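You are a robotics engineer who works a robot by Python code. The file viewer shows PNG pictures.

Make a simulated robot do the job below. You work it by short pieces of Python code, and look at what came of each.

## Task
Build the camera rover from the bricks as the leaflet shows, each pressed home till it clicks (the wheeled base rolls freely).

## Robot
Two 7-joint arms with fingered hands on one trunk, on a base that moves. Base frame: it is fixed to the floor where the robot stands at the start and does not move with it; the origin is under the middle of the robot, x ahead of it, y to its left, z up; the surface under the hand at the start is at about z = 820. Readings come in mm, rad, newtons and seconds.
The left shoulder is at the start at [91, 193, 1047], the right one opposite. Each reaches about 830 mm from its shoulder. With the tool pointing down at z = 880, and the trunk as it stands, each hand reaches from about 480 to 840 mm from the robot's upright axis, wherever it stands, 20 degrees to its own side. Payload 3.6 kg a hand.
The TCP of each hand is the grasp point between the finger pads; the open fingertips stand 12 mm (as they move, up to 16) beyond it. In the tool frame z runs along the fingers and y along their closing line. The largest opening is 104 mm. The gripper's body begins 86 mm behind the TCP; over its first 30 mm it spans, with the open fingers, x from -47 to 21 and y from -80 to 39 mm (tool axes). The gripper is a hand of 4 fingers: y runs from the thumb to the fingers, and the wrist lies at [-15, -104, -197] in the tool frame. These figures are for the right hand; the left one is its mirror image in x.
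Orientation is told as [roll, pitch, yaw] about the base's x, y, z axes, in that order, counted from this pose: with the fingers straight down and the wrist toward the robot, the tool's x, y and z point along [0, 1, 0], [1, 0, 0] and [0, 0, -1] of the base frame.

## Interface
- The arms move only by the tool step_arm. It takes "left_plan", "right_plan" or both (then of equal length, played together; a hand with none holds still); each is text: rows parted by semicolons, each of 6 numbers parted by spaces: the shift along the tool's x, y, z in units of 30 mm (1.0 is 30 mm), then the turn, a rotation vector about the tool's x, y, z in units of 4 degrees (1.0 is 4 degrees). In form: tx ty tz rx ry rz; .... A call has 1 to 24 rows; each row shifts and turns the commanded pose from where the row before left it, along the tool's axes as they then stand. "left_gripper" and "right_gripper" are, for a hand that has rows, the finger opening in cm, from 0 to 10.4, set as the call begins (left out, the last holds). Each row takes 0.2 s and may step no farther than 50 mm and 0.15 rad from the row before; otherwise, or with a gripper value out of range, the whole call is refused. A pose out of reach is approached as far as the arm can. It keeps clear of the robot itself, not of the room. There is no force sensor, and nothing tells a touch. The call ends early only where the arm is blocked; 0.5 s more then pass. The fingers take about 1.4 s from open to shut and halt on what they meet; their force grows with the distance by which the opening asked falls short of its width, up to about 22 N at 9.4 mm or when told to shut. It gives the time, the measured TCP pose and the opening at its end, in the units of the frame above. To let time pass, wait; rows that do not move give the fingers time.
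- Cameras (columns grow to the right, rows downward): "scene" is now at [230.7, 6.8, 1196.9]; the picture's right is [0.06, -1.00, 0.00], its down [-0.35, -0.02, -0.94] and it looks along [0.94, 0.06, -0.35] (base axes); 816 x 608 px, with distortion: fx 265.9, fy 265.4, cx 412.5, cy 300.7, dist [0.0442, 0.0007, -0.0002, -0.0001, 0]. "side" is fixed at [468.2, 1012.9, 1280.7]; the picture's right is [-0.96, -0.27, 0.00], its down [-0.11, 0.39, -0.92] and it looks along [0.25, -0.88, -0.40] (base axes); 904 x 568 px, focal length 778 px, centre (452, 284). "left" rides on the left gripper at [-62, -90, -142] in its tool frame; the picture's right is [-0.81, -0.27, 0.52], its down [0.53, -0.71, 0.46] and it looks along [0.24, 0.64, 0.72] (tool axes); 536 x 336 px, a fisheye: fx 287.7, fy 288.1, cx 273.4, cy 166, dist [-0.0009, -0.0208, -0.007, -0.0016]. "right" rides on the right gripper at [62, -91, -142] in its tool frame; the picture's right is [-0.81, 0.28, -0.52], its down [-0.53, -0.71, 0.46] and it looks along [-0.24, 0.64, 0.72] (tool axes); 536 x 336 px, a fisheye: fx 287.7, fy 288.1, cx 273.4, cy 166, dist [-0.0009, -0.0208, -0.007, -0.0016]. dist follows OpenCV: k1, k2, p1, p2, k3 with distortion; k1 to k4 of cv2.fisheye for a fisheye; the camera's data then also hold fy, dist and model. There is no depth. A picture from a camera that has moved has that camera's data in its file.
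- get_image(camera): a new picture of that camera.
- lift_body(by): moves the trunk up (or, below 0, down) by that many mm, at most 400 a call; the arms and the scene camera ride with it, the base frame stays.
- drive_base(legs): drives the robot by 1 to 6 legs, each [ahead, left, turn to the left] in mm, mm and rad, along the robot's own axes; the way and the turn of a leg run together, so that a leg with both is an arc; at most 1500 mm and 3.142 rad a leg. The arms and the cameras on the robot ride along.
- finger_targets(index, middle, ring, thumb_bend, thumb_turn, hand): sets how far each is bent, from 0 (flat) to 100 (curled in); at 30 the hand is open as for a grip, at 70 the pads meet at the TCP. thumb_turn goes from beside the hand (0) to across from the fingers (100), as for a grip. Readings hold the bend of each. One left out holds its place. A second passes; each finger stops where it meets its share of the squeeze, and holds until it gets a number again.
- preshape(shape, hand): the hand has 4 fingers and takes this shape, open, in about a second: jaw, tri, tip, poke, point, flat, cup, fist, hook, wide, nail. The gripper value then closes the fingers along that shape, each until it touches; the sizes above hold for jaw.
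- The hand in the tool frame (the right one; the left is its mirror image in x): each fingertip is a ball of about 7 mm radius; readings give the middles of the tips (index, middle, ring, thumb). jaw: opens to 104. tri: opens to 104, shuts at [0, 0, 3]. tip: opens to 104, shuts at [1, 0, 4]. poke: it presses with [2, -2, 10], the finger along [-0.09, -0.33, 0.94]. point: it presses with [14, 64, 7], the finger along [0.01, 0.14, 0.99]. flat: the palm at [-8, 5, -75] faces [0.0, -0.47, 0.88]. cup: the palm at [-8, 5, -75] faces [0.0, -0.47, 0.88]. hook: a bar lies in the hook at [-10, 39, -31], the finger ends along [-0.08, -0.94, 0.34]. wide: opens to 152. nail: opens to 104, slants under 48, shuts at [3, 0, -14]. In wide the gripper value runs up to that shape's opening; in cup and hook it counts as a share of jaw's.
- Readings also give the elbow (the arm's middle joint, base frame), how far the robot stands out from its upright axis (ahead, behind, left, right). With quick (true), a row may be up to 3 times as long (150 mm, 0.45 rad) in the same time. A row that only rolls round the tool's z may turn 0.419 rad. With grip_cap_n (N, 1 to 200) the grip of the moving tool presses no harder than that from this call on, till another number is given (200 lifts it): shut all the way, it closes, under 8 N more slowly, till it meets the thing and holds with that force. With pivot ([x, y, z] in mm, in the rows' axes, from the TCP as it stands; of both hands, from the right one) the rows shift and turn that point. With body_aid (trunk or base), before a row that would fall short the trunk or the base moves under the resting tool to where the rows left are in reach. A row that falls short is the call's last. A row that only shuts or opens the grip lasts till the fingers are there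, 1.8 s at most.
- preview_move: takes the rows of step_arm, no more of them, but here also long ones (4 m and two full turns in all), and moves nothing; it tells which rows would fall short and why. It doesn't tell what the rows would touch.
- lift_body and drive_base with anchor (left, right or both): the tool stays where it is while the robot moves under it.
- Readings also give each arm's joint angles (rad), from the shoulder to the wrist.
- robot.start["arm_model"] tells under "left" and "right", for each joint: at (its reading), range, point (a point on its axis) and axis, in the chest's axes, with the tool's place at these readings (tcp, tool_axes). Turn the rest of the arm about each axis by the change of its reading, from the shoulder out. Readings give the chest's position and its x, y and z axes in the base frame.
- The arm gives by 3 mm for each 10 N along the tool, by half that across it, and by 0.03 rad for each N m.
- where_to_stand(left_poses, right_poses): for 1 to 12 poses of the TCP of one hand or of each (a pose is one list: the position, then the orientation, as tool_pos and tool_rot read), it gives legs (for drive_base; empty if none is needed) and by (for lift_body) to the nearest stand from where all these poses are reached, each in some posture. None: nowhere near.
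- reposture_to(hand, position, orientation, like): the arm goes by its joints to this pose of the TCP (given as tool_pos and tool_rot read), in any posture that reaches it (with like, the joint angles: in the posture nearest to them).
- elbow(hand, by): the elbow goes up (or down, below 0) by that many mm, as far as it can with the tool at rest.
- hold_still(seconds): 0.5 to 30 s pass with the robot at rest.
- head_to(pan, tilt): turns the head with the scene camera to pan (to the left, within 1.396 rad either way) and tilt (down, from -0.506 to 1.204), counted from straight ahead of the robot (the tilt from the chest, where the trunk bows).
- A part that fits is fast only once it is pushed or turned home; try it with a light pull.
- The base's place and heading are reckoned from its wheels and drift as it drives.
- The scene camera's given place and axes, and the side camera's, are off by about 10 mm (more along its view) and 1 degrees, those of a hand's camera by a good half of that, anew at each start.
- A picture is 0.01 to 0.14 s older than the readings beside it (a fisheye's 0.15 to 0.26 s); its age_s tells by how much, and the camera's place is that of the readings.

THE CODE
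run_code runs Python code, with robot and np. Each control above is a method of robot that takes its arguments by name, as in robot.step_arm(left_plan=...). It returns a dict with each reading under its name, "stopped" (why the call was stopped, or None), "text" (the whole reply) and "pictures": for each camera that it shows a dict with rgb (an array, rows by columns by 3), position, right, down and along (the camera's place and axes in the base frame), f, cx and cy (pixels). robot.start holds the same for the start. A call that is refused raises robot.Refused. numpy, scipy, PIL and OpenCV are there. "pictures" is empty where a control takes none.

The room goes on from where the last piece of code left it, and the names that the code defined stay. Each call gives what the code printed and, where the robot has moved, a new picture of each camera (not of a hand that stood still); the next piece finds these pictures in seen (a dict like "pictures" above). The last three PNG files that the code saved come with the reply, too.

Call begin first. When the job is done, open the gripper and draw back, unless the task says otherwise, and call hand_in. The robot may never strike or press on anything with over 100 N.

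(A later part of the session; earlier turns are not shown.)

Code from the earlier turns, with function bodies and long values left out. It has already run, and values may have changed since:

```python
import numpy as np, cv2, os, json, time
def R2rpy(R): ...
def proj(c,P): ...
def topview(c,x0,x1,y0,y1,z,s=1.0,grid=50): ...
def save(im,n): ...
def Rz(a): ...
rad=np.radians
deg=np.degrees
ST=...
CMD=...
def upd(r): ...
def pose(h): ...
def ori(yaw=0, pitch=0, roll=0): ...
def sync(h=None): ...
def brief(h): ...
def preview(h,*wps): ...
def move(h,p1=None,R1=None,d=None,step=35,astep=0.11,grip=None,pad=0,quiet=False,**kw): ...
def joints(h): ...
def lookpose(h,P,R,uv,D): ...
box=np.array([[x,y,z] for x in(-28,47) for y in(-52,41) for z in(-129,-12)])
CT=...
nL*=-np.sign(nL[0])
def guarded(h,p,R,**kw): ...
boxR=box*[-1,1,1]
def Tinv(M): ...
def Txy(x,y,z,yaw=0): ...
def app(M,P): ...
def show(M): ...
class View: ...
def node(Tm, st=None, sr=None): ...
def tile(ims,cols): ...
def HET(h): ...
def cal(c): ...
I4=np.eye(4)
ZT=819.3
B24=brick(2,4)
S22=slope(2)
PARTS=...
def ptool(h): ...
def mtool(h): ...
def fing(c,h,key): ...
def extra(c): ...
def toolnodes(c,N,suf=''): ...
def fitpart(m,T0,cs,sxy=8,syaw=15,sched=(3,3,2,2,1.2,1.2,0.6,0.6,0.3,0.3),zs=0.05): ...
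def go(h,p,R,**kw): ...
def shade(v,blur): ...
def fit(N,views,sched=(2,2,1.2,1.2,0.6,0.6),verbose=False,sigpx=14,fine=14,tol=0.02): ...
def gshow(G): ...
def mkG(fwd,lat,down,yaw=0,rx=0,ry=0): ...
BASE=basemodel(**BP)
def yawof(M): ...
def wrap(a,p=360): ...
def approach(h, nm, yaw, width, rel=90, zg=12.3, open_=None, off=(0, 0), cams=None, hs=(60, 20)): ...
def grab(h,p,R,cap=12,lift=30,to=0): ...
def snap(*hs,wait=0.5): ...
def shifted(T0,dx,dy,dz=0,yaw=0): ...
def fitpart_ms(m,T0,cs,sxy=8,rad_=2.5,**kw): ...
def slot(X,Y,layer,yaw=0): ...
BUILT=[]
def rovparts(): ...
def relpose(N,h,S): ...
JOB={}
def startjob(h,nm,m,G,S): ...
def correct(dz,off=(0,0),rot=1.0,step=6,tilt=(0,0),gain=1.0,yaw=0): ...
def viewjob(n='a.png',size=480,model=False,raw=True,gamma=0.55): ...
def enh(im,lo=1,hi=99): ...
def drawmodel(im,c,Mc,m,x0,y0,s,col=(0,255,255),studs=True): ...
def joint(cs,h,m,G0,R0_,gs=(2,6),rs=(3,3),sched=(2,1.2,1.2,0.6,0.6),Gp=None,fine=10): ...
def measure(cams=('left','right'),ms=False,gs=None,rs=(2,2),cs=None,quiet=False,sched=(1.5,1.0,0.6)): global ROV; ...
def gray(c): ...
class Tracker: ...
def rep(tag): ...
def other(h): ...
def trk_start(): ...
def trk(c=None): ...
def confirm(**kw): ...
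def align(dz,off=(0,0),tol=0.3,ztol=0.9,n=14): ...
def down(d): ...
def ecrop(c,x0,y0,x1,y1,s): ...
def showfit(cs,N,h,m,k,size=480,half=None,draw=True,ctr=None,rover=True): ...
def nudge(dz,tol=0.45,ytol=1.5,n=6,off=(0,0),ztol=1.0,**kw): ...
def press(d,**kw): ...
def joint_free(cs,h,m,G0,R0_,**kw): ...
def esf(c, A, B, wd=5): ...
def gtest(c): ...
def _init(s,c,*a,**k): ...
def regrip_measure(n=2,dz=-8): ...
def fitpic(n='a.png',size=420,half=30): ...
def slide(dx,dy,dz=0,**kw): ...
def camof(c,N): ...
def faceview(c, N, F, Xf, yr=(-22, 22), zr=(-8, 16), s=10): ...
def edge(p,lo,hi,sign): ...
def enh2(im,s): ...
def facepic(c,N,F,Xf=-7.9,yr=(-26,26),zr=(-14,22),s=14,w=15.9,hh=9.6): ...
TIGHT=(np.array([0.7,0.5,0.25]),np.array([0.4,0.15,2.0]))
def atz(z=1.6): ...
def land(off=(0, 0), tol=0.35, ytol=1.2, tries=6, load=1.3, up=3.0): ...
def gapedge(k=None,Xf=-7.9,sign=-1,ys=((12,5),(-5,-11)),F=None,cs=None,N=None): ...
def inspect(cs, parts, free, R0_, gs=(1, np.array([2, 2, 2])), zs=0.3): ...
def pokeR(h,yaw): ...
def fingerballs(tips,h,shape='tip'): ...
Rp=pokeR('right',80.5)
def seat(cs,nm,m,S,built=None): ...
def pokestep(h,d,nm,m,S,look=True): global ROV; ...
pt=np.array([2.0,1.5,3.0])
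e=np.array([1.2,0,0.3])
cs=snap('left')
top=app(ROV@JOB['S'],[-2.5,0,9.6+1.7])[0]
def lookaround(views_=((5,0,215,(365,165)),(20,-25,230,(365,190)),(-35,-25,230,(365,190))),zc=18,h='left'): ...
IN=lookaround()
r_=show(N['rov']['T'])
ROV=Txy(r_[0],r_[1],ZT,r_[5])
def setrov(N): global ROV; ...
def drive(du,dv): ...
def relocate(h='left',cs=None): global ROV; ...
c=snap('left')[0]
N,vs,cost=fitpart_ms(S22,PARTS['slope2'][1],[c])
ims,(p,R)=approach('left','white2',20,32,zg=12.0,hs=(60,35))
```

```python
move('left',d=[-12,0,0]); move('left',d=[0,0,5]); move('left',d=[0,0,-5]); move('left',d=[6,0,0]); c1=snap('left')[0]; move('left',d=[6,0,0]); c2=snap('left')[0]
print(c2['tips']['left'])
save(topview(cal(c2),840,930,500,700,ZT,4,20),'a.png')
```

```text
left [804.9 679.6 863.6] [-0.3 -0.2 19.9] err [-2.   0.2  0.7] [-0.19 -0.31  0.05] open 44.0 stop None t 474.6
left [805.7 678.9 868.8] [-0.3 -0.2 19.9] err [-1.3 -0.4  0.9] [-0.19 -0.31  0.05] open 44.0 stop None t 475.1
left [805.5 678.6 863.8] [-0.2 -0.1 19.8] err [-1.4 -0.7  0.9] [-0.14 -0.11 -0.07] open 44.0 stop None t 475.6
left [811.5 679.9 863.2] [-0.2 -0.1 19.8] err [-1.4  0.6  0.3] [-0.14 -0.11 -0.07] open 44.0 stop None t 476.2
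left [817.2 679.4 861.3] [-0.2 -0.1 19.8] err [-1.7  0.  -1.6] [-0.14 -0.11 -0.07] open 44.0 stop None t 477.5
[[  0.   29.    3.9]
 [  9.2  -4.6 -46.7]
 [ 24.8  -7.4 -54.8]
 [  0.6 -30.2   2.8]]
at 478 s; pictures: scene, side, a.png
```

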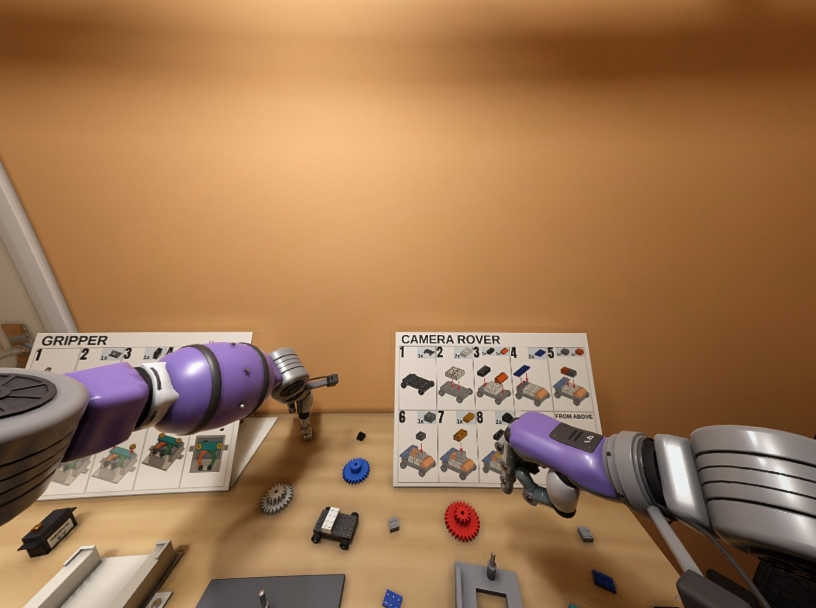

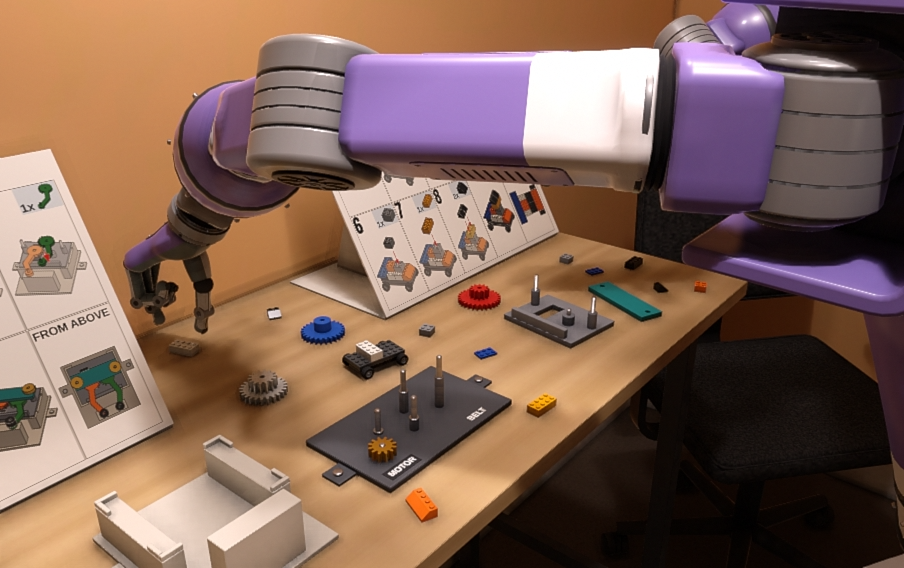

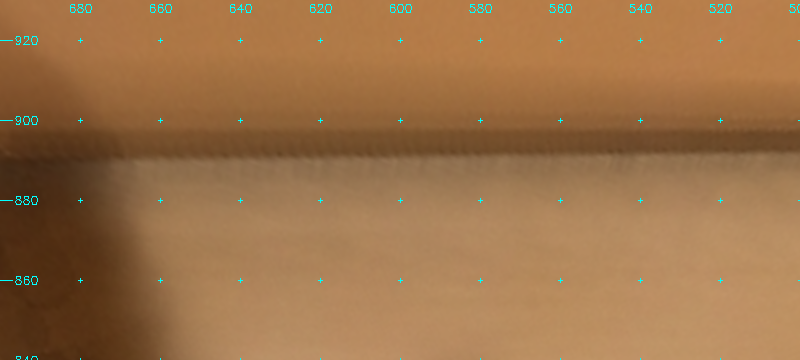

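```python
def settle(h,pt,n=3,tol=(1.2,1.2,0.8)):
    for i in range(n):
        upd(robot.hold_still(seconds=0.5)); e=np.array(pt)-pose(h)[0]
        if (np.abs(e)<tol).all(): break
        move(h,d=e*0.8,quiet=True)
def grab(h,nm,R,zg=12.2,cap=12,lift=30,to=0,off=(0,0)):
    m,Tp=PARTS[nm]; pt=Tp[:3,3]*[1,1,0]+[0,0,ZT+zg]+R@[off[1],off[0],0]
    e=pose(h)[0]-CMD[h][0]; e[2]=0
    move(h,np.r_[(pt-e)[:2],CMD[h][0][2]],R,quiet=True); move(h,pt-e+[0,0,4],R,step=6,pad=1,quiet=True)
    upd(robot.hold_still(seconds=0.5)); e=pose(h)[0]-CMD[h][0]; move(h,pt-e,R,step=2,quiet=True); settle(h,pt); print('at',(pose(h)[0]-pt).round(1)); c0=snap(h,wait=0)
    r=move(h,grip=to,pad=4,grip_cap_n=cap,quiet=True); c1=snap(h)
    r=move(h,d=[0,0,lift],step=6,pad=1); print(r[h+'_fingertips'][0],r[h+'_fingertips'][3]); c2=snap(h)
    x0=225 if h=='left' else 215
    return [ecrop(c[0],x0,175,x0+100,275,3) for c in(c0,c1,c2)]
ims=grab('left','white2',R); save(tile(ims,3),'a.png')
```

```text
at [ 0.4 -0.1  0.3]
left [816.  678.8 856.9] [-0.2 -0.1 19.9] err [-1.4  0.1 -1.2] [-0.12 -0.17  0.13] open 25.2 stop None t 488.0
[1.0, 21.5, 3.5] [-0.4, -19.5, 2.7]
at 488 s; pictures: scene, left, side, a.png
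```

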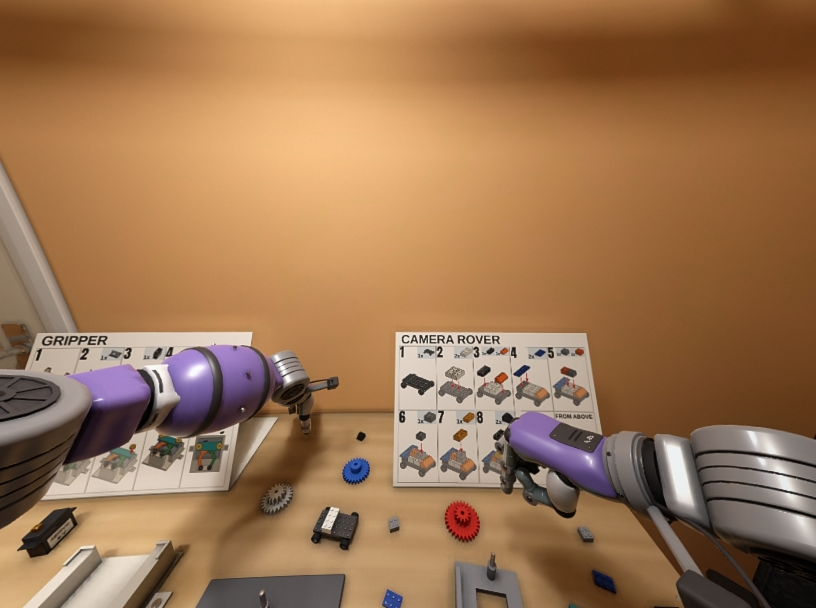

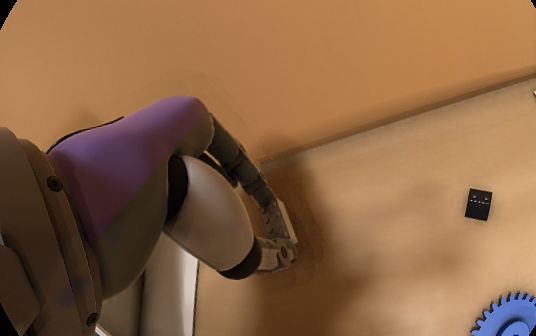

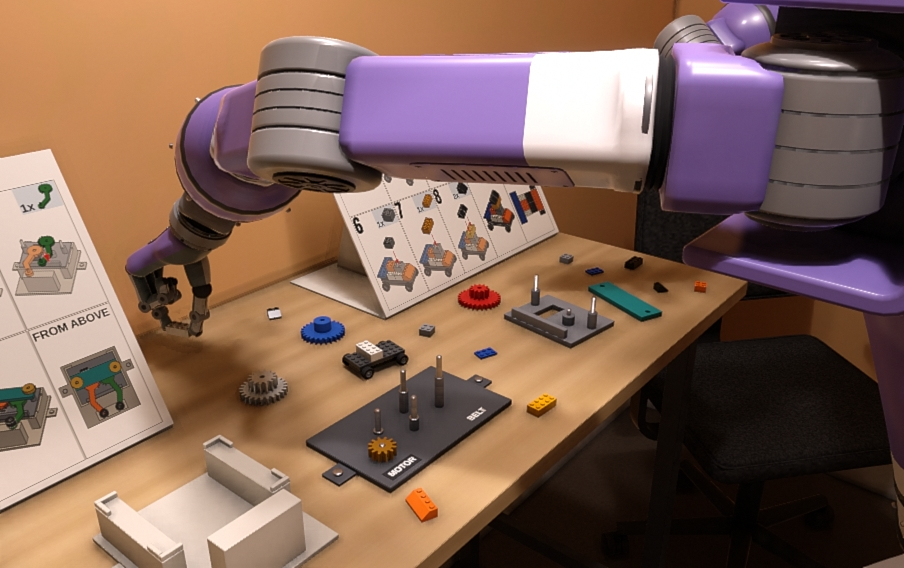

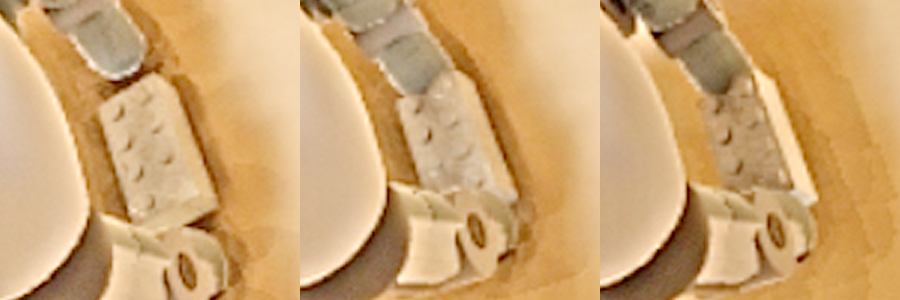

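```python
def observer(S,h='right',yaw=32,pitch=-25,uv=(140,200),D=205,zc=5):
    P=app(ROV@S,[0,0,zc])[0]; Ro=ori(yaw,pitch); po=lookpose(h,P,Ro,uv,D); B=po+(boxR if h=='right' else box)@Ro.T
    cl=((B-CT['TL'])@nL)[B[:,1]<CT['BL'][1]+25]; cl=cl.min() if len(cl) else 999
    print('observer',po.round(),'leaf clear',round(cl),'zmin',round(B[:,2].min()))
    assert cl>15 and B[:,2].min()>865
    if ST[h+'_shape']!='fist': upd(robot.preshape(shape='fist',hand=h))
    go(h,po+[-40,-60 if h=='right' else 60,50],Ro,quiet=True); go(h,po,Ro,step=15,quiet=True)
def carry(h,nm,m,G,S,dz=30,zsafe=915):
    startjob(h,nm,m,G,S); Tt=ROV@S@Txy(0,0,dz)@Tinv(G); p=CMD[h][0].copy()
    if p[2]<zsafe: p[2]=zsafe; go(h,p,CMD[h][1],step=15,quiet=True)
    go(h,[Tt[0,3],Tt[1,3],max(zsafe,Tt[2,3]+10)],Tt[:3,:3],step=25,astep=0.09,quiet=True); go(h,Tt[:3,3],Tt[:3,:3],step=12,quiet=True); joints(h)
move('left',d=[-30,0,30],step=12,quiet=True)
carry('left','white2',B24,mkG(1,-1,12.6,90),slot(-8,0,0),dz=32)
observer(JOB['S'])
regrip_measure(3,-6); fitpic()
```

```text
left [ 2.213  0.775 -2.121  2.047  0.754 -0.925  1.459] elbow [ 408.  820. 1203.]
observer [653. 476. 891.] leaf clear 29 zmin 879
rel [ 4.51 -1.47 32.66  0.84  0.46 -1.51] G [  1.44   1.   -12.83   0.83   0.33  88.98] rov [617.44 554.75  79.67] e [1.6 2.2 0.9] cost [0.46, 0.29]
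rel [ 3.08 -0.64 27.36  0.96  0.37 -1.48] G [  1.21   0.94 -12.55   0.99   0.2   89.1 ] rov [617.16 554.09  79.71] e [0.5 0.3 1.3] cost [0.44, 0.31]
rel [ 2.48  0.28 20.3   0.49  0.99  0.52] G [  1.07   0.26 -12.5    0.53   0.84  91.01] rov [617.15 554.02  79.6 ] e [-0.3  0.5  0.2] cost [0.49, 0.32]
Gref [  1.24   0.73 -12.63   0.78   0.45  89.7 ]
at 502 s; pictures: scene, right, left, side, a.png
```

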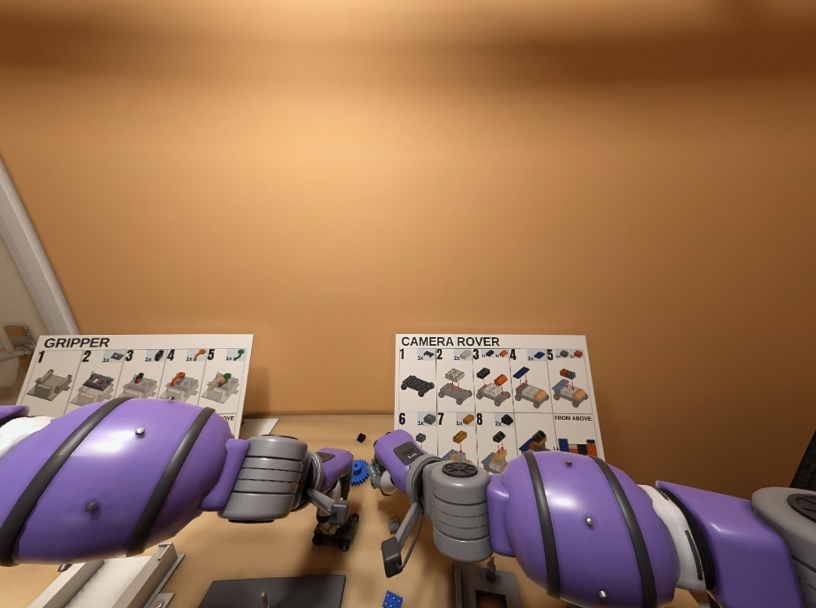

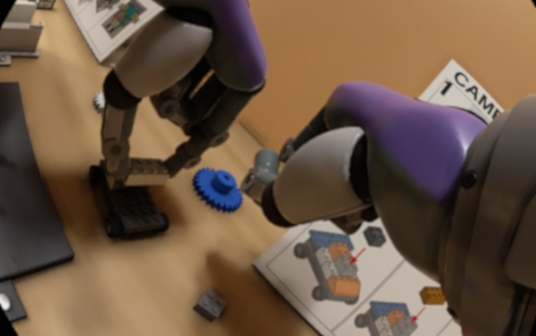

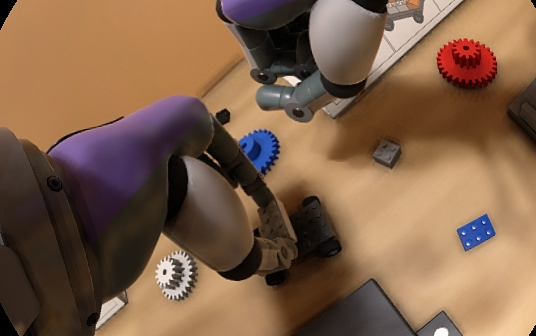

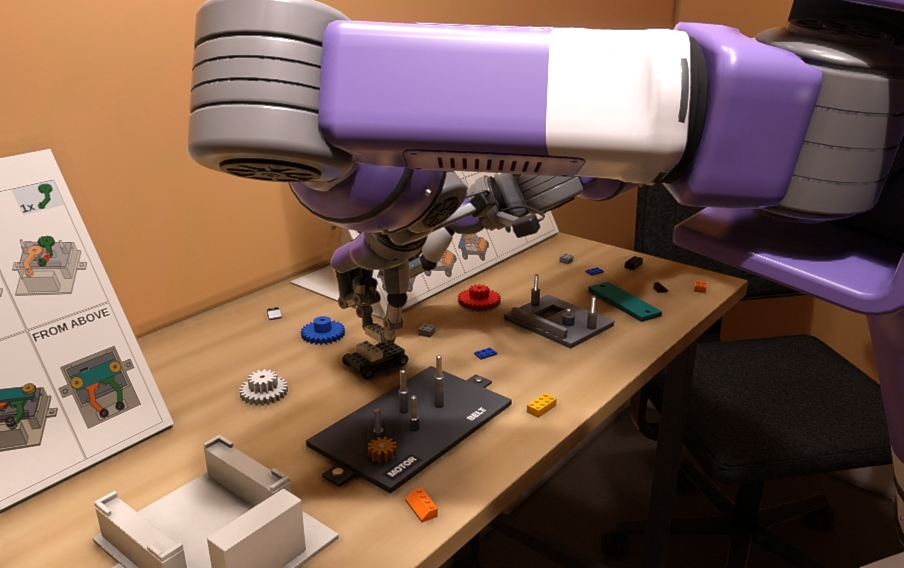

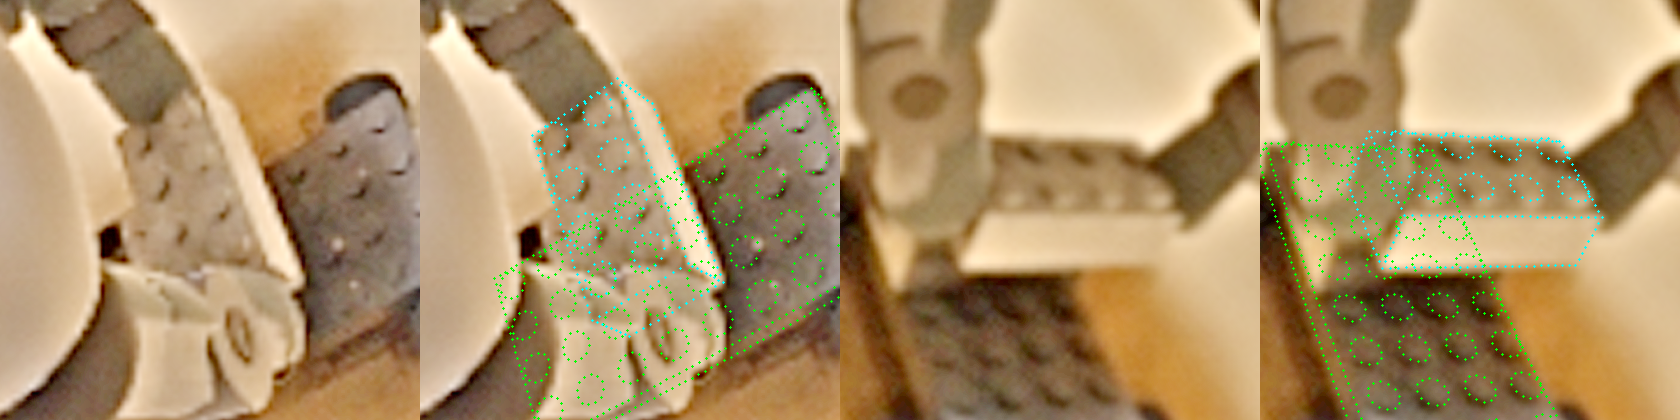

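```python
correct(14,off=(-2.5,0),rot=0.7); measure()
correct(4.0,off=(-2.5,0),rot=0.3,step=3); measure()
correct(3.2,off=(-0.8,0),rot=0,step=3); measure()
fitpic()
```

```text
rel [-3.53  0.08 14.22  0.4   0.01  0.27] G [  1.18   0.48 -12.62   0.84   0.47  90.78] rov [617.09 553.74  79.68] e [-0.7 -1.   0.5] cost [0.44, 0.23]
rel [-2.22 -0.19  4.45  0.35 -0.01  0.33] G [  1.37   0.61 -12.45   0.79   0.45  90.79] rov [617.29 554.41  79.62] e [-0.5 -0.2  0.8] cost [0.5, 0.27]
rel [-0.55  0.05  3.42  0.31 -0.02  0.05] G [  1.36   0.68 -12.43   0.75   0.45  90.48] rov [616.89 553.79  79.61] e [-0.9 -0.6  1. ] cost [0.48, 0.25]
at 506 s; pictures: scene, left, side, a.png
```

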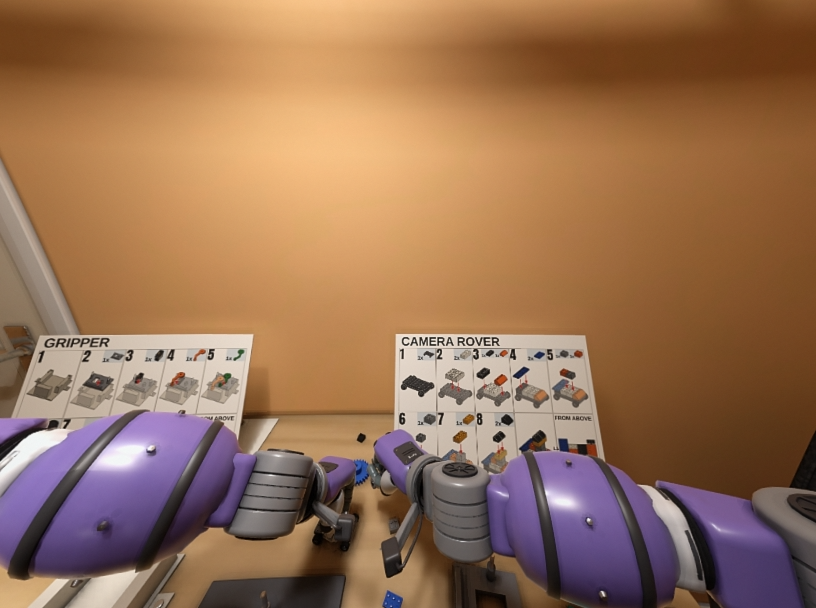

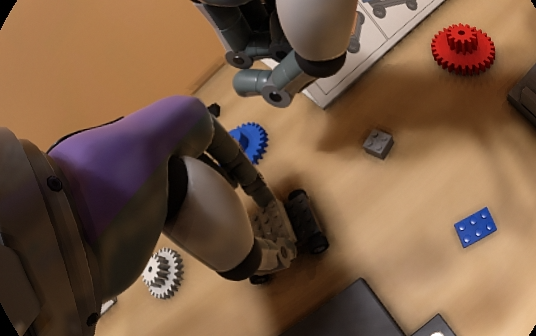

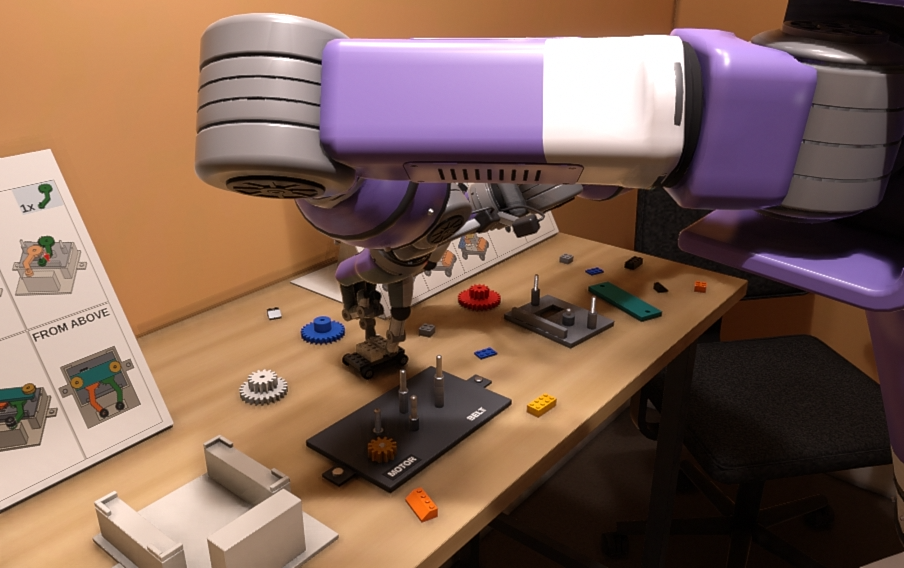

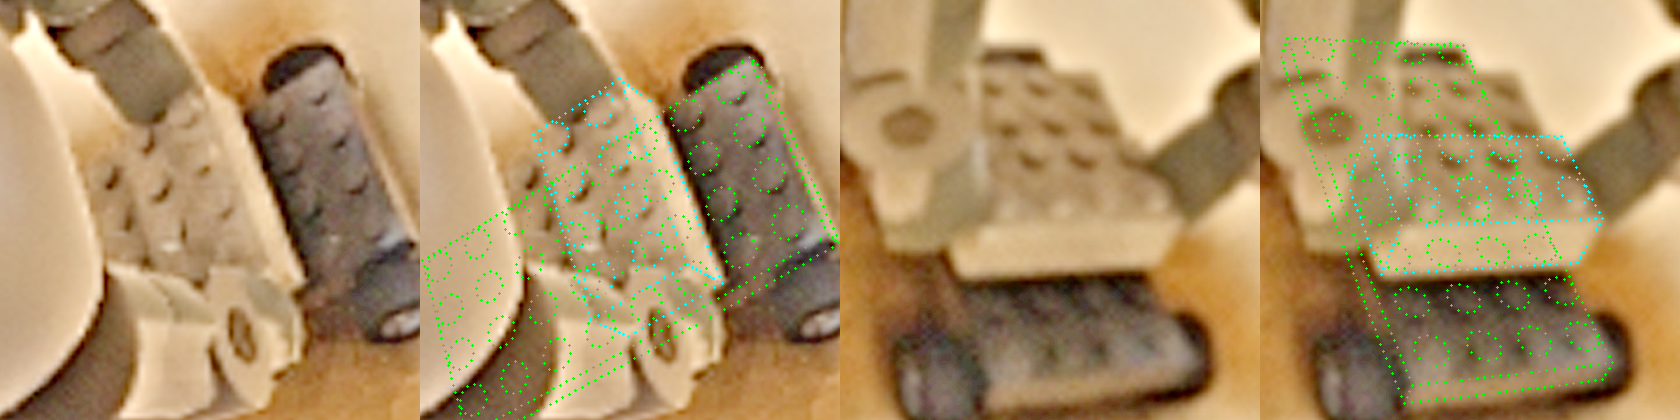

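```python
def pulltest(up=5):
    h=JOB['h']; move(h,d=[0,0,up],step=2.5,quiet=True); cs=snap('left','right')
    N={'rov':node(ROV,[2,2,3],[3,3,2])}; toolnodes(cs[0],N); N['g']=node(JOB['G'],*TIGHT); N['g']['T0']=JOB['Gref']; objs=[(['rov'],rovparts()),([h,'g'],[(JOB['m'],I4)])]
    vs=[View(c,[c['name'],HET(c['name'])],objs,fing(c,'left','left')+fing(c,'right','right'),extra=extra(c),pad=12,S=3) for c in cs]
    fit(N,vs,(3,2,2,1.2,1.2,0.6),fine=8); rel=show(relpose(N,h,JOB['S'])); zs=app(N['rov']['T']@JOB['S'],[0,0,0])[0][2]-ZT-JOB['S'][2,3]
    print('pull: rel',rel,'slot raised by %.1f'%zs,'rov',show(N['rov']['T'])); JOB['pull']=(cs,N); return rel,zs
slide(1.8,0); slide(0.5,0,-3.2); print(atz())
rel,zs=pulltest()
```

```text
rel [-0.28  0.25  3.49  0.39 -0.05 -2.14] G [  1.33   1.36 -12.41   0.8    0.45  88.4 ] rov [617.42 555.24  79.71] e [-0.9 -1.3  1. ] cost [0.49, 0.26]
rel [ 0.06 -0.85  1.29  0.12 -0.06 -1.69] G [  1.4    1.32 -12.42   0.66   0.44  88.82] rov [617.98 556.01  79.69] e [ 0.6 -0.8  2. ] cost [0.51, 0.25]
[-0.069 -0.655]
pull: rel [-0.5  -0.09  3.62  0.94 -1.94  0.3 ] slot raised by 0.2 rov [617.42 555.19 819.22  -0.65   1.82  78.81]
at 510 s; pictures: scene, side
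```

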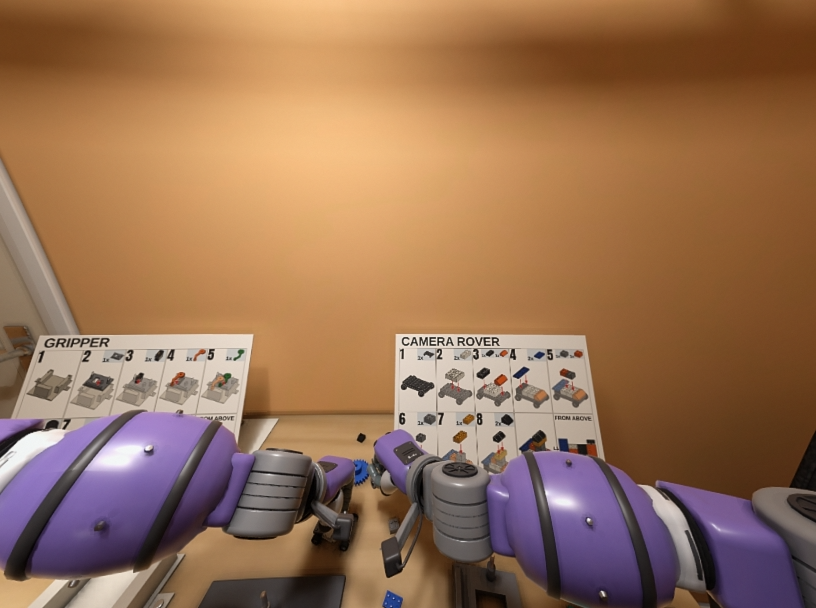

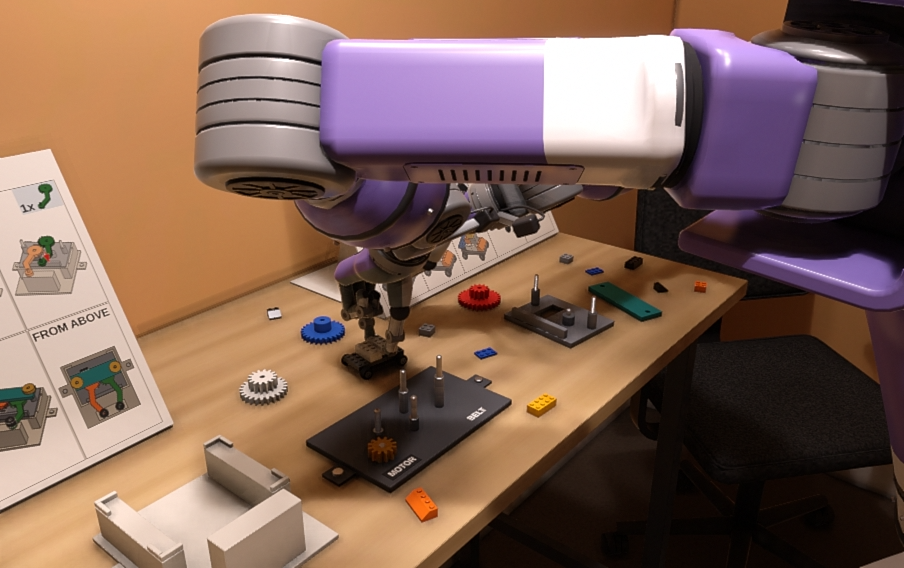

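```python
def wig(dx,dy,dz=0,dyaw=0,meas=True):
    h=JOB['h']; move(h,d=(ROV@JOB['S'])[:3,:3]@[dx,dy,dz],R1=Rz(rad(dyaw))@CMD[h][1],quiet=True,step=10)
    if meas:
        measure(quiet=True,sched=(1.2,0.6)); s=show(JOB['rel']); print('   wig',np.round([dx,dy,dz,dyaw],1),'-> xy',atz(1.5).round(2),'z',s[2],'yaw',s[5],'rov',show(ROV)[[0,1,5]],'give %.1f'%(JOB['N'][h]['T'][2,3]-CMD[h][0][2]))
def search(nslide=3,wall=0,off=(0,0),load=1.3,yoff=0):
    # from a hover: line up, land lightly, ease sideways and in yaw, then pull
    h=JOB['h']; measure(quiet=True); s=show(JOB['rel']); print('   hover',s)
    wig(off[0]-s[0]+wall*0.8,off[1]-s[1],0,-0.6*(s[5]-yoff)); s=show(JOB['rel'])
    wig(wall*0.4 if wall else 0,0,-(s[2]-1.5+load))
    for i in range(nslide):
        xy=atz(1.5); yw=show(JOB['rel'])[5]-yoff; ey=off[1]-xy[1]
        wig(0,ey+0.5*np.sign(ey),0,-yw if abs(yw)>0.7 else 0)
    rel,zs=pulltest(); return rel[2]<2.4 and zs>1.0
print(search(wall=1))
```

```text
hover [-0.36  0.45  4.15  0.3  -0.03 -0.45]
   wig [ 1.2 -0.4  0.   0.3] -> xy [ 1.52 -2.51] z 5.27 yaw -0.48 rov [617.83 556.82  79.64] give 1.1
   wig [ 0.4  0.  -5.1  0. ] -> xy [ 0.22 -0.23] z 1.08 yaw -0.81 rov [617.34 556.89  79.77] give 1.9
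   wig [0.  0.7 0.  0.8] -> xy [ 0.16 -0.27] z 1.14 yaw -0.46 rov [617.9  558.95  79.79] give 1.9
   wig [0.  0.8 0.  0. ] -> xy [ 0.16 -0.22] z 1.02 yaw -0.55 rov [617.9  558.85  79.86] give 1.8
   wig [0.  0.7 0.  0. ] -> xy [ 0.21 -0.21] z 1.62 yaw -0.62 rov [617.69 558.76  80.32] give 2.4
pull: rel [-0.41 -2.03 -0.93  1.67 -3.49  1.5 ] slot raised by 4.5 rov [614.03 556.64 823.4   -1.55   3.25  78.12]
True
at 516 s; pictures: scene, side
```

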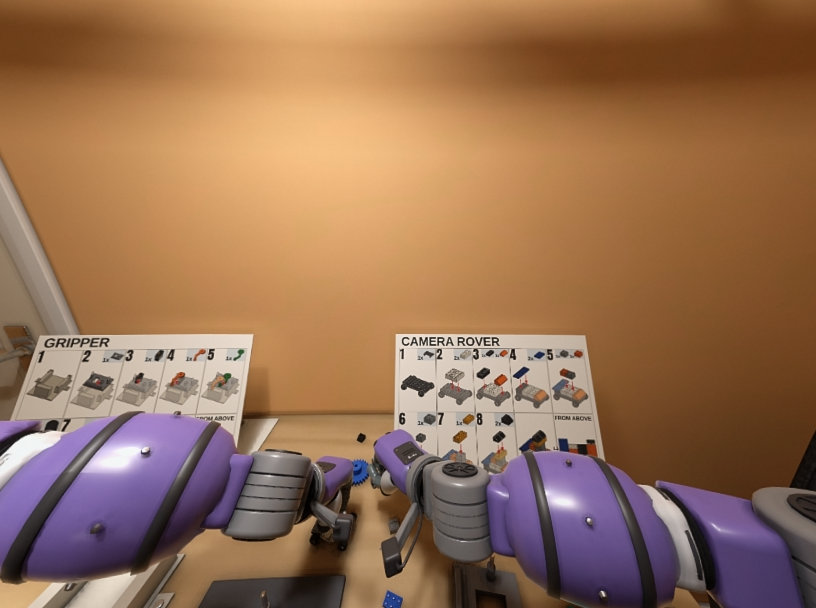

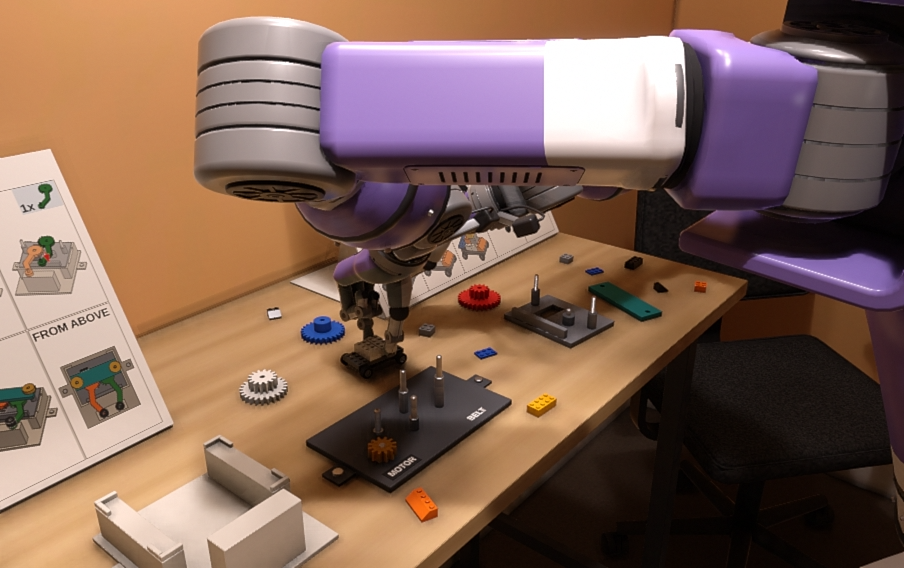

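```python
def release(width,down=5,extra_=3,lift=45):
    h=JOB['h']; move(h,d=[0,0,-down-extra_],step=2,quiet=True); move(h,d=[0,0,extra_+0.5],step=2,quiet=True)
    move(h,grip=width+11,pad=3,quiet=True); move(h,d=[0,0,lift],step=7,quiet=True)
def watch_left(P,yaw=-5,pitch=-20,D=245,uv=(400,190)):
    if ST['left_shape']!='fist':
        if CMD['left'][0][2]<915: move('left',d=[0,0,915-CMD['left'][0][2]],step=15,quiet=True)
        upd(robot.preshape(shape='fist',hand='left'))
    R=ori(yaw,pitch); p=lookpose('left',P,R,uv,D); go('left',p+[0,0,15],R,quiet=True); go('left',p,R,quiet=True)
def seat(cs,nm,m,S,built=None):
    b=[x for x in (BUILT if built is None else built) if x[0]!=nm]
    N,vs=inspect(cs,b+[(nm,m,S)],[nm],ROV,gs=(np.array([0.03,0.03,2]),np.array([2,2,0.05])),zs=0.3); return N,vs
PT=np.array([2.0,1.8,3.2])
def poke_ready(S,ht,yaw=None):
    h='right'; yaw=yawof(ROV) if yaw is None else yaw; Rp=pokeR(h,yaw); top=app(ROV@S,[0,0,ht+3])[0]
    if ST['right_shape']!='poke':
        go(h,[top[0]-20,top[1]-90,max(930,top[2]+60)],ori(60,-20),quiet=True); upd(robot.preshape(shape='poke',hand=h))
    go(h,top+[0,0,45]-Rp@PT,Rp,quiet=True); return Rp
def poke_at(nm,m,S,ht,xy,gives=(7,13),look=True,z0=1.0,fwd=2.5):
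    # press on the stud tops at xy of the part; gives: the arm's give in mm (3 mm = 10 N)
    h='right'; Rp=CMD[h][1]; f=Rp[:,1]*[1,1,0]; f/=np.linalg.norm(f); top=app(ROV@S,[xy[0],xy[1],ht+z0+1.7])[0]-fwd*f
    e=pose(h)[0]-CMD[h][0]; move(h,top+[0,0,7+9]-Rp@PT-e,Rp,step=8,quiet=True); upd(robot.hold_still(seconds=0.5))
    tip=app(mtool(h),ST['right_fingertips'][0])[0]; d=top+[0,0,7+3]-tip; move(h,d=d,step=8,quiet=True); upd(robot.hold_still(seconds=0.5))
    e0=(pose(h)[0]-CMD[h][0])[2]; e0=float(np.clip(e0,-1,1.5)); move(h,d=[0,0,-4],step=2,quiet=True); ims=[]
    for g in gives:
        for k in range(3):
            cur=(pose(h)[0]-CMD[h][0])[2]-e0
            if cur>g-1: break
            move(h,d=[0,0,-min(g-cur,7)],step=1.5,quiet=True)
        cur=(pose(h)[0]-CMD[h][0])[2]-e0; print('  give %.1f (~%d N) z %.1f'%(cur,cur/0.3,pose(h)[0][2]),end=' | ')
        if look:
            cs=snap('left'); N,vs=seat(cs,nm,m,S); setrov(N); c=cs[0]; u=proj(cal(c),app(ROV@S,[0,0,6]))[0]; ims.append(ecrop(c,u[0]-45,u[1]-45,u[0]+45,u[1]+45,4))
    move(h,d=[0,0,max(cur,0)+1],step=2,quiet=True); move(h,d=[0,0,12],step=4,quiet=True)
    cs=snap('left'); print('  after',end=' '); N,vs=seat(cs,nm,m,S); print('      rov',setrov(N)); JOB['seat']=show(N[nm]['T'])
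    return ims
release(32)
go('right',[600,420,950],ori(45,-20),quiet=True)
watch_left(app(ROV@JOB['S'],[0,0,10])[0])
cs=snap('left'); N,vs=seat(cs,'white2',B24,JOB['S']); print(setrov(N))
poke_ready(JOB['S'],9.6); joints('right')
ims=poke_at('white2',B24,JOB['S'],9.6,(-0.5,0),gives=(7,10,13.5)); save(tile(ims,4),'a.png')
```

```text
white2 [ 0.01 -0.    1.51 -0.12 -0.12 -0.  ] sd [0.03 0.03 0.11 0.3  0.37 0.05]
[615.91 557.99 819.1   -0.03   0.05  79.95]
right [ 2.363  0.086 -2.545  1.452  0.944  0.469  0.997] elbow [ 475.  227. 1245.]
  give 7.4 (~24 N) z 856.4 | white2 [ 0.   -0.    1.57 -0.09  1.77 -0.01] sd [0.03 0.03 0.25 0.62 0.51 0.05]
  give 9.7 (~32 N) z 855.1 | white2 [ 0.   -0.    1.61 -0.2   1.69 -0.01] sd [0.03 0.03 0.26 0.66 0.54 0.05]
  give 14.7 (~49 N) z 856.2 | white2 [ 0.   -0.    1.01  1.72  1.69  0.02] sd [0.03 0.03 0.2  0.52 0.51 0.05]
  after white2 [ 0.01 -0.    0.86  2.16  1.01  0.02] sd [0.03 0.03 0.15 0.4  0.47 0.05]
      rov [614.76 561.71 819.36  -0.    -0.    80.03]
at 546 s; pictures: scene, right, left, side, a.png
```

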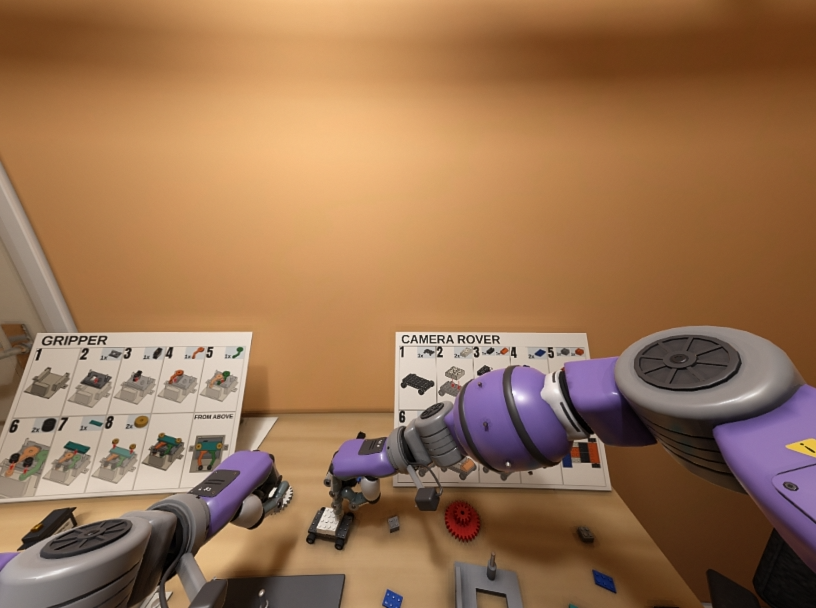

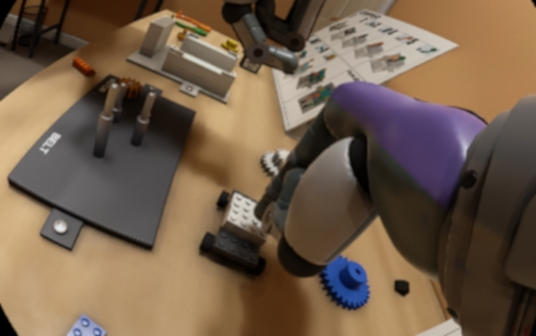

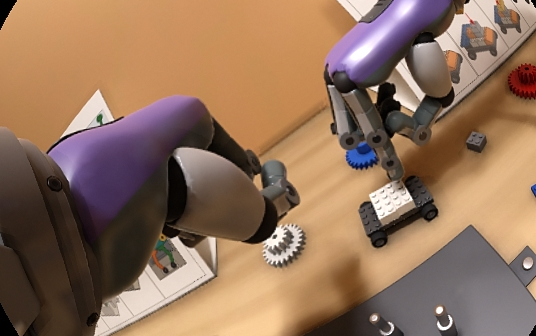

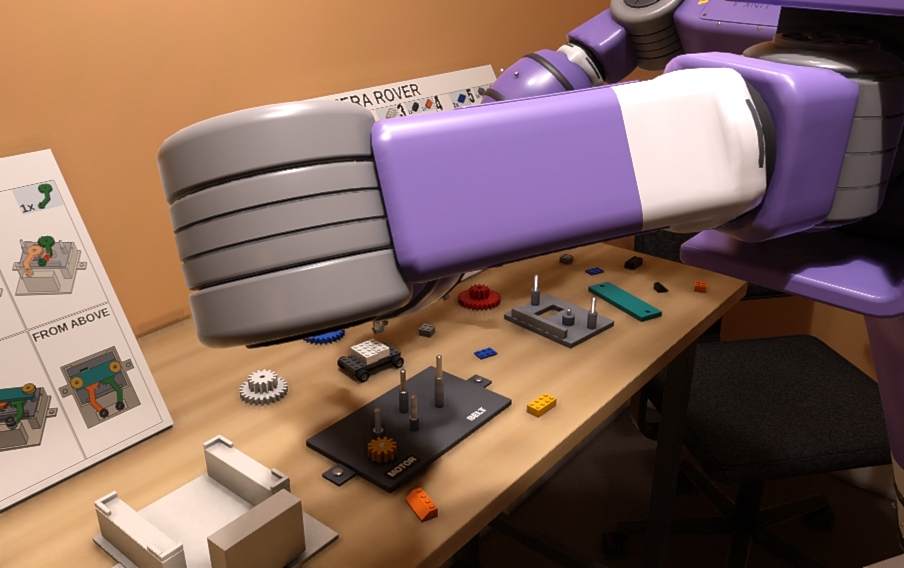

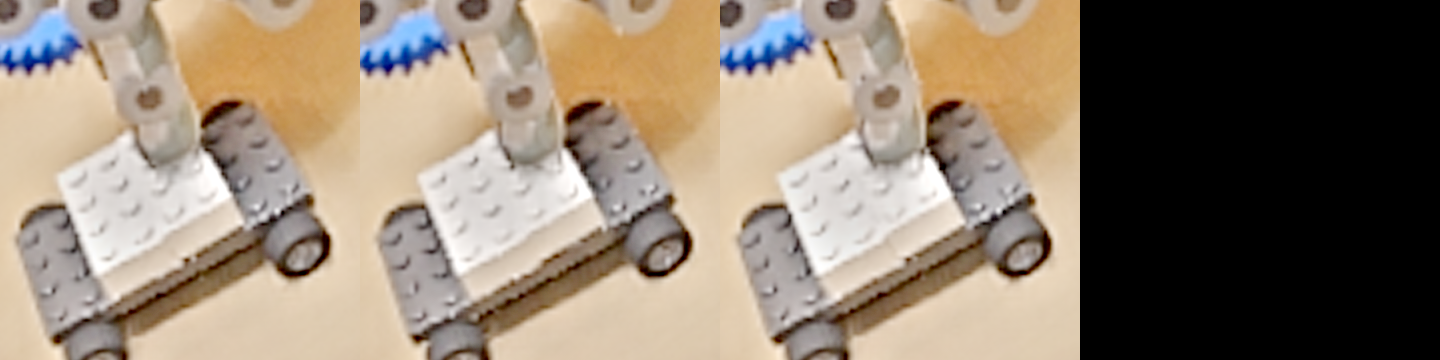

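```python
ims=poke_at('white2',B24,JOB['S'],9.6,(-1,8),gives=(9,13))
ims+=poke_at('white2',B24,JOB['S'],9.6,(-1.5,-7),gives=(13,),z0=0.3)
save(tile(ims,4),'a.png'); joints('right')
```

```text
give 8.4 (~28 N) z 855.2 | white2 [ 0.    0.   -2.45  0.41  0.53  0.  ] sd [0.03 0.03 0.66 1.7  1.06 0.05]
  give 12.3 (~41 N) z 854.7 | white2 [ 0.   -0.   -0.3   0.01  0.2   0.  ] sd [0.03 0.03 0.49 1.43 1.   0.05]
  after white2 [-0.    0.   -3.15  1.45  0.75  0.01] sd [0.03 0.03 0.5  1.24 0.8  0.05]
      rov [615.77 563.44 819.41   0.01  -0.    80.05]
  give 13.3 (~44 N) z 854.3 | white2 [-0.01  0.   -1.21 -0.04 -6.02  0.01] sd [0.03 0.03 0.17 0.4  0.68 0.05]
  after white2 [ 0.01  0.   -2.2  -1.14  0.24  0.  ] sd [0.03 0.03 0.16 0.38 0.65 0.05]
      rov [619.97 568.98 819.17  -0.     0.02  81.25]
right [ 2.157  0.215 -2.286  1.388  0.342  0.351  1.365] elbow [ 485.  190. 1186.]
at 571 s; pictures: scene, right, side, a.png
```

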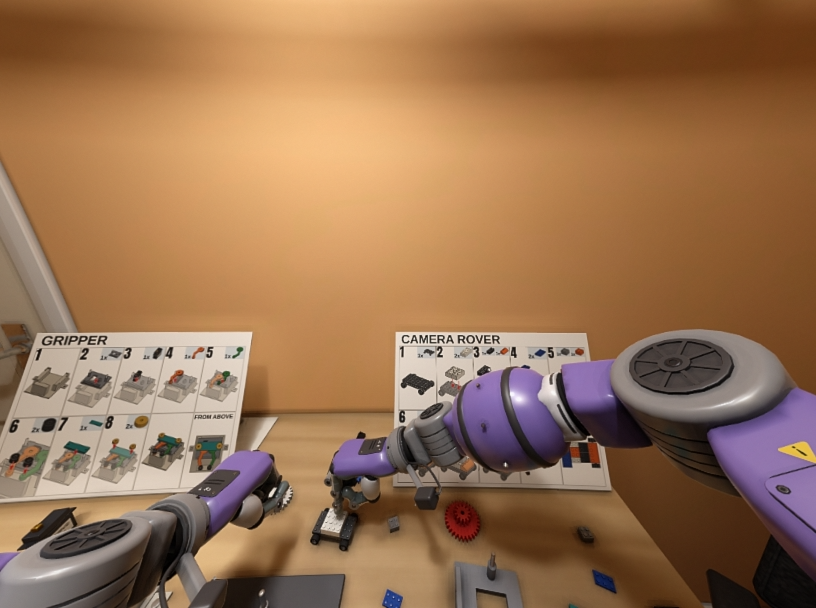

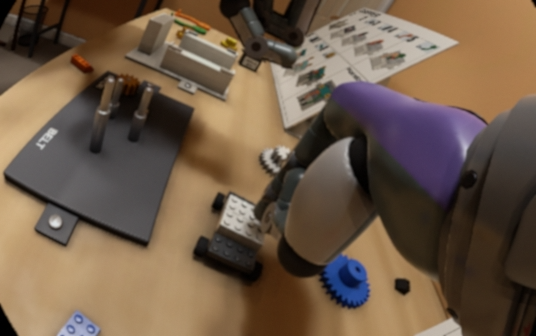

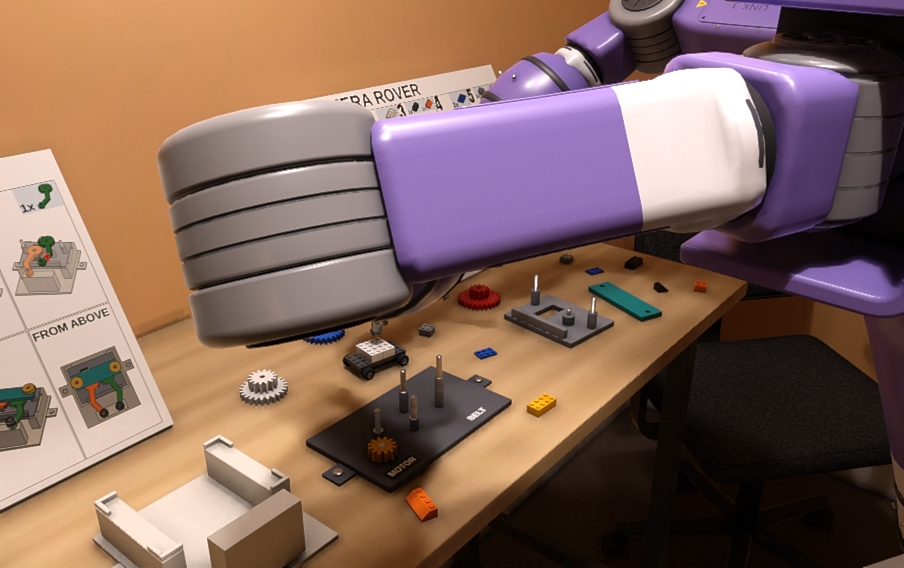

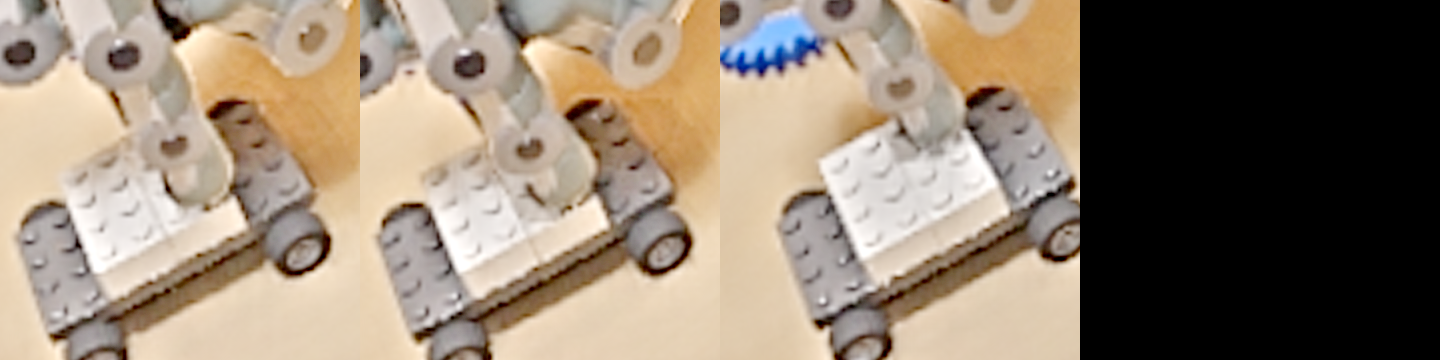

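```python
def refind(cs,parts=None):
    global ROV
    parts=parts or rovparts(); res=[]
    for dx in(0,-5,5,-10,10):
        res.append(fitpart(parts,ROV@Txy(dx,0,0),cs,sxy=8,syaw=5,sched=(4,3,2,2,1.2,0.6)))
    N,vs,cost=min(res,key=lambda a:a[2]); r_=show(N['o']['T']); ROV=Txy(r_[0],r_[1],ZT,r_[5]); print('rover',r_[[0,1,5]],[round(float(r[2]),2) for r in res])
def away_right(): 
    move('right',d=[0,0,35],step=10,quiet=True); go('right',[560,380,960],ori(50,-20),quiet=True)
def check(names,extra_parts=(),views_=None,n='a.png',zc=18):
    parts=BUILT+list(extra_parts); IN=lookaround(zc=zc) if views_ is None else lookaround(views_,zc=zc)
    refind(IN[:1],BASE+[(m,L) for _,m,L in parts])
    N,vs=inspect(IN,parts,names,ROV); print(setrov(N))
    save(tile([ecrop(v.c,v.roi[0],v.roi[1],v.roi[2],v.roi[3],4.5) for v in vs],3),n); return IN,N
away_right(); ROV=Txy(616,558,ZT,80)
IN,N=check(['white1','white2'],[('white2',B24,JOB['S'])])
```

```text
rover [614.64 554.6   80.01] [0.8, 0.8, 1.64, 0.8, 1.64]
white1 [-0.06  0.19  0.49  0.32 -0.13  0.03] sd [0.08 0.1  0.09 0.18 0.38 0.19]
white2 [-0.14  0.08  0.26  0.01 -0.13 -0.04] sd [0.08 0.09 0.09 0.18 0.35 0.18]
[615.16 554.96 818.95  -0.06  -0.01  80.09]
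at 581 s; pictures: scene, right, left, side, a.png
```

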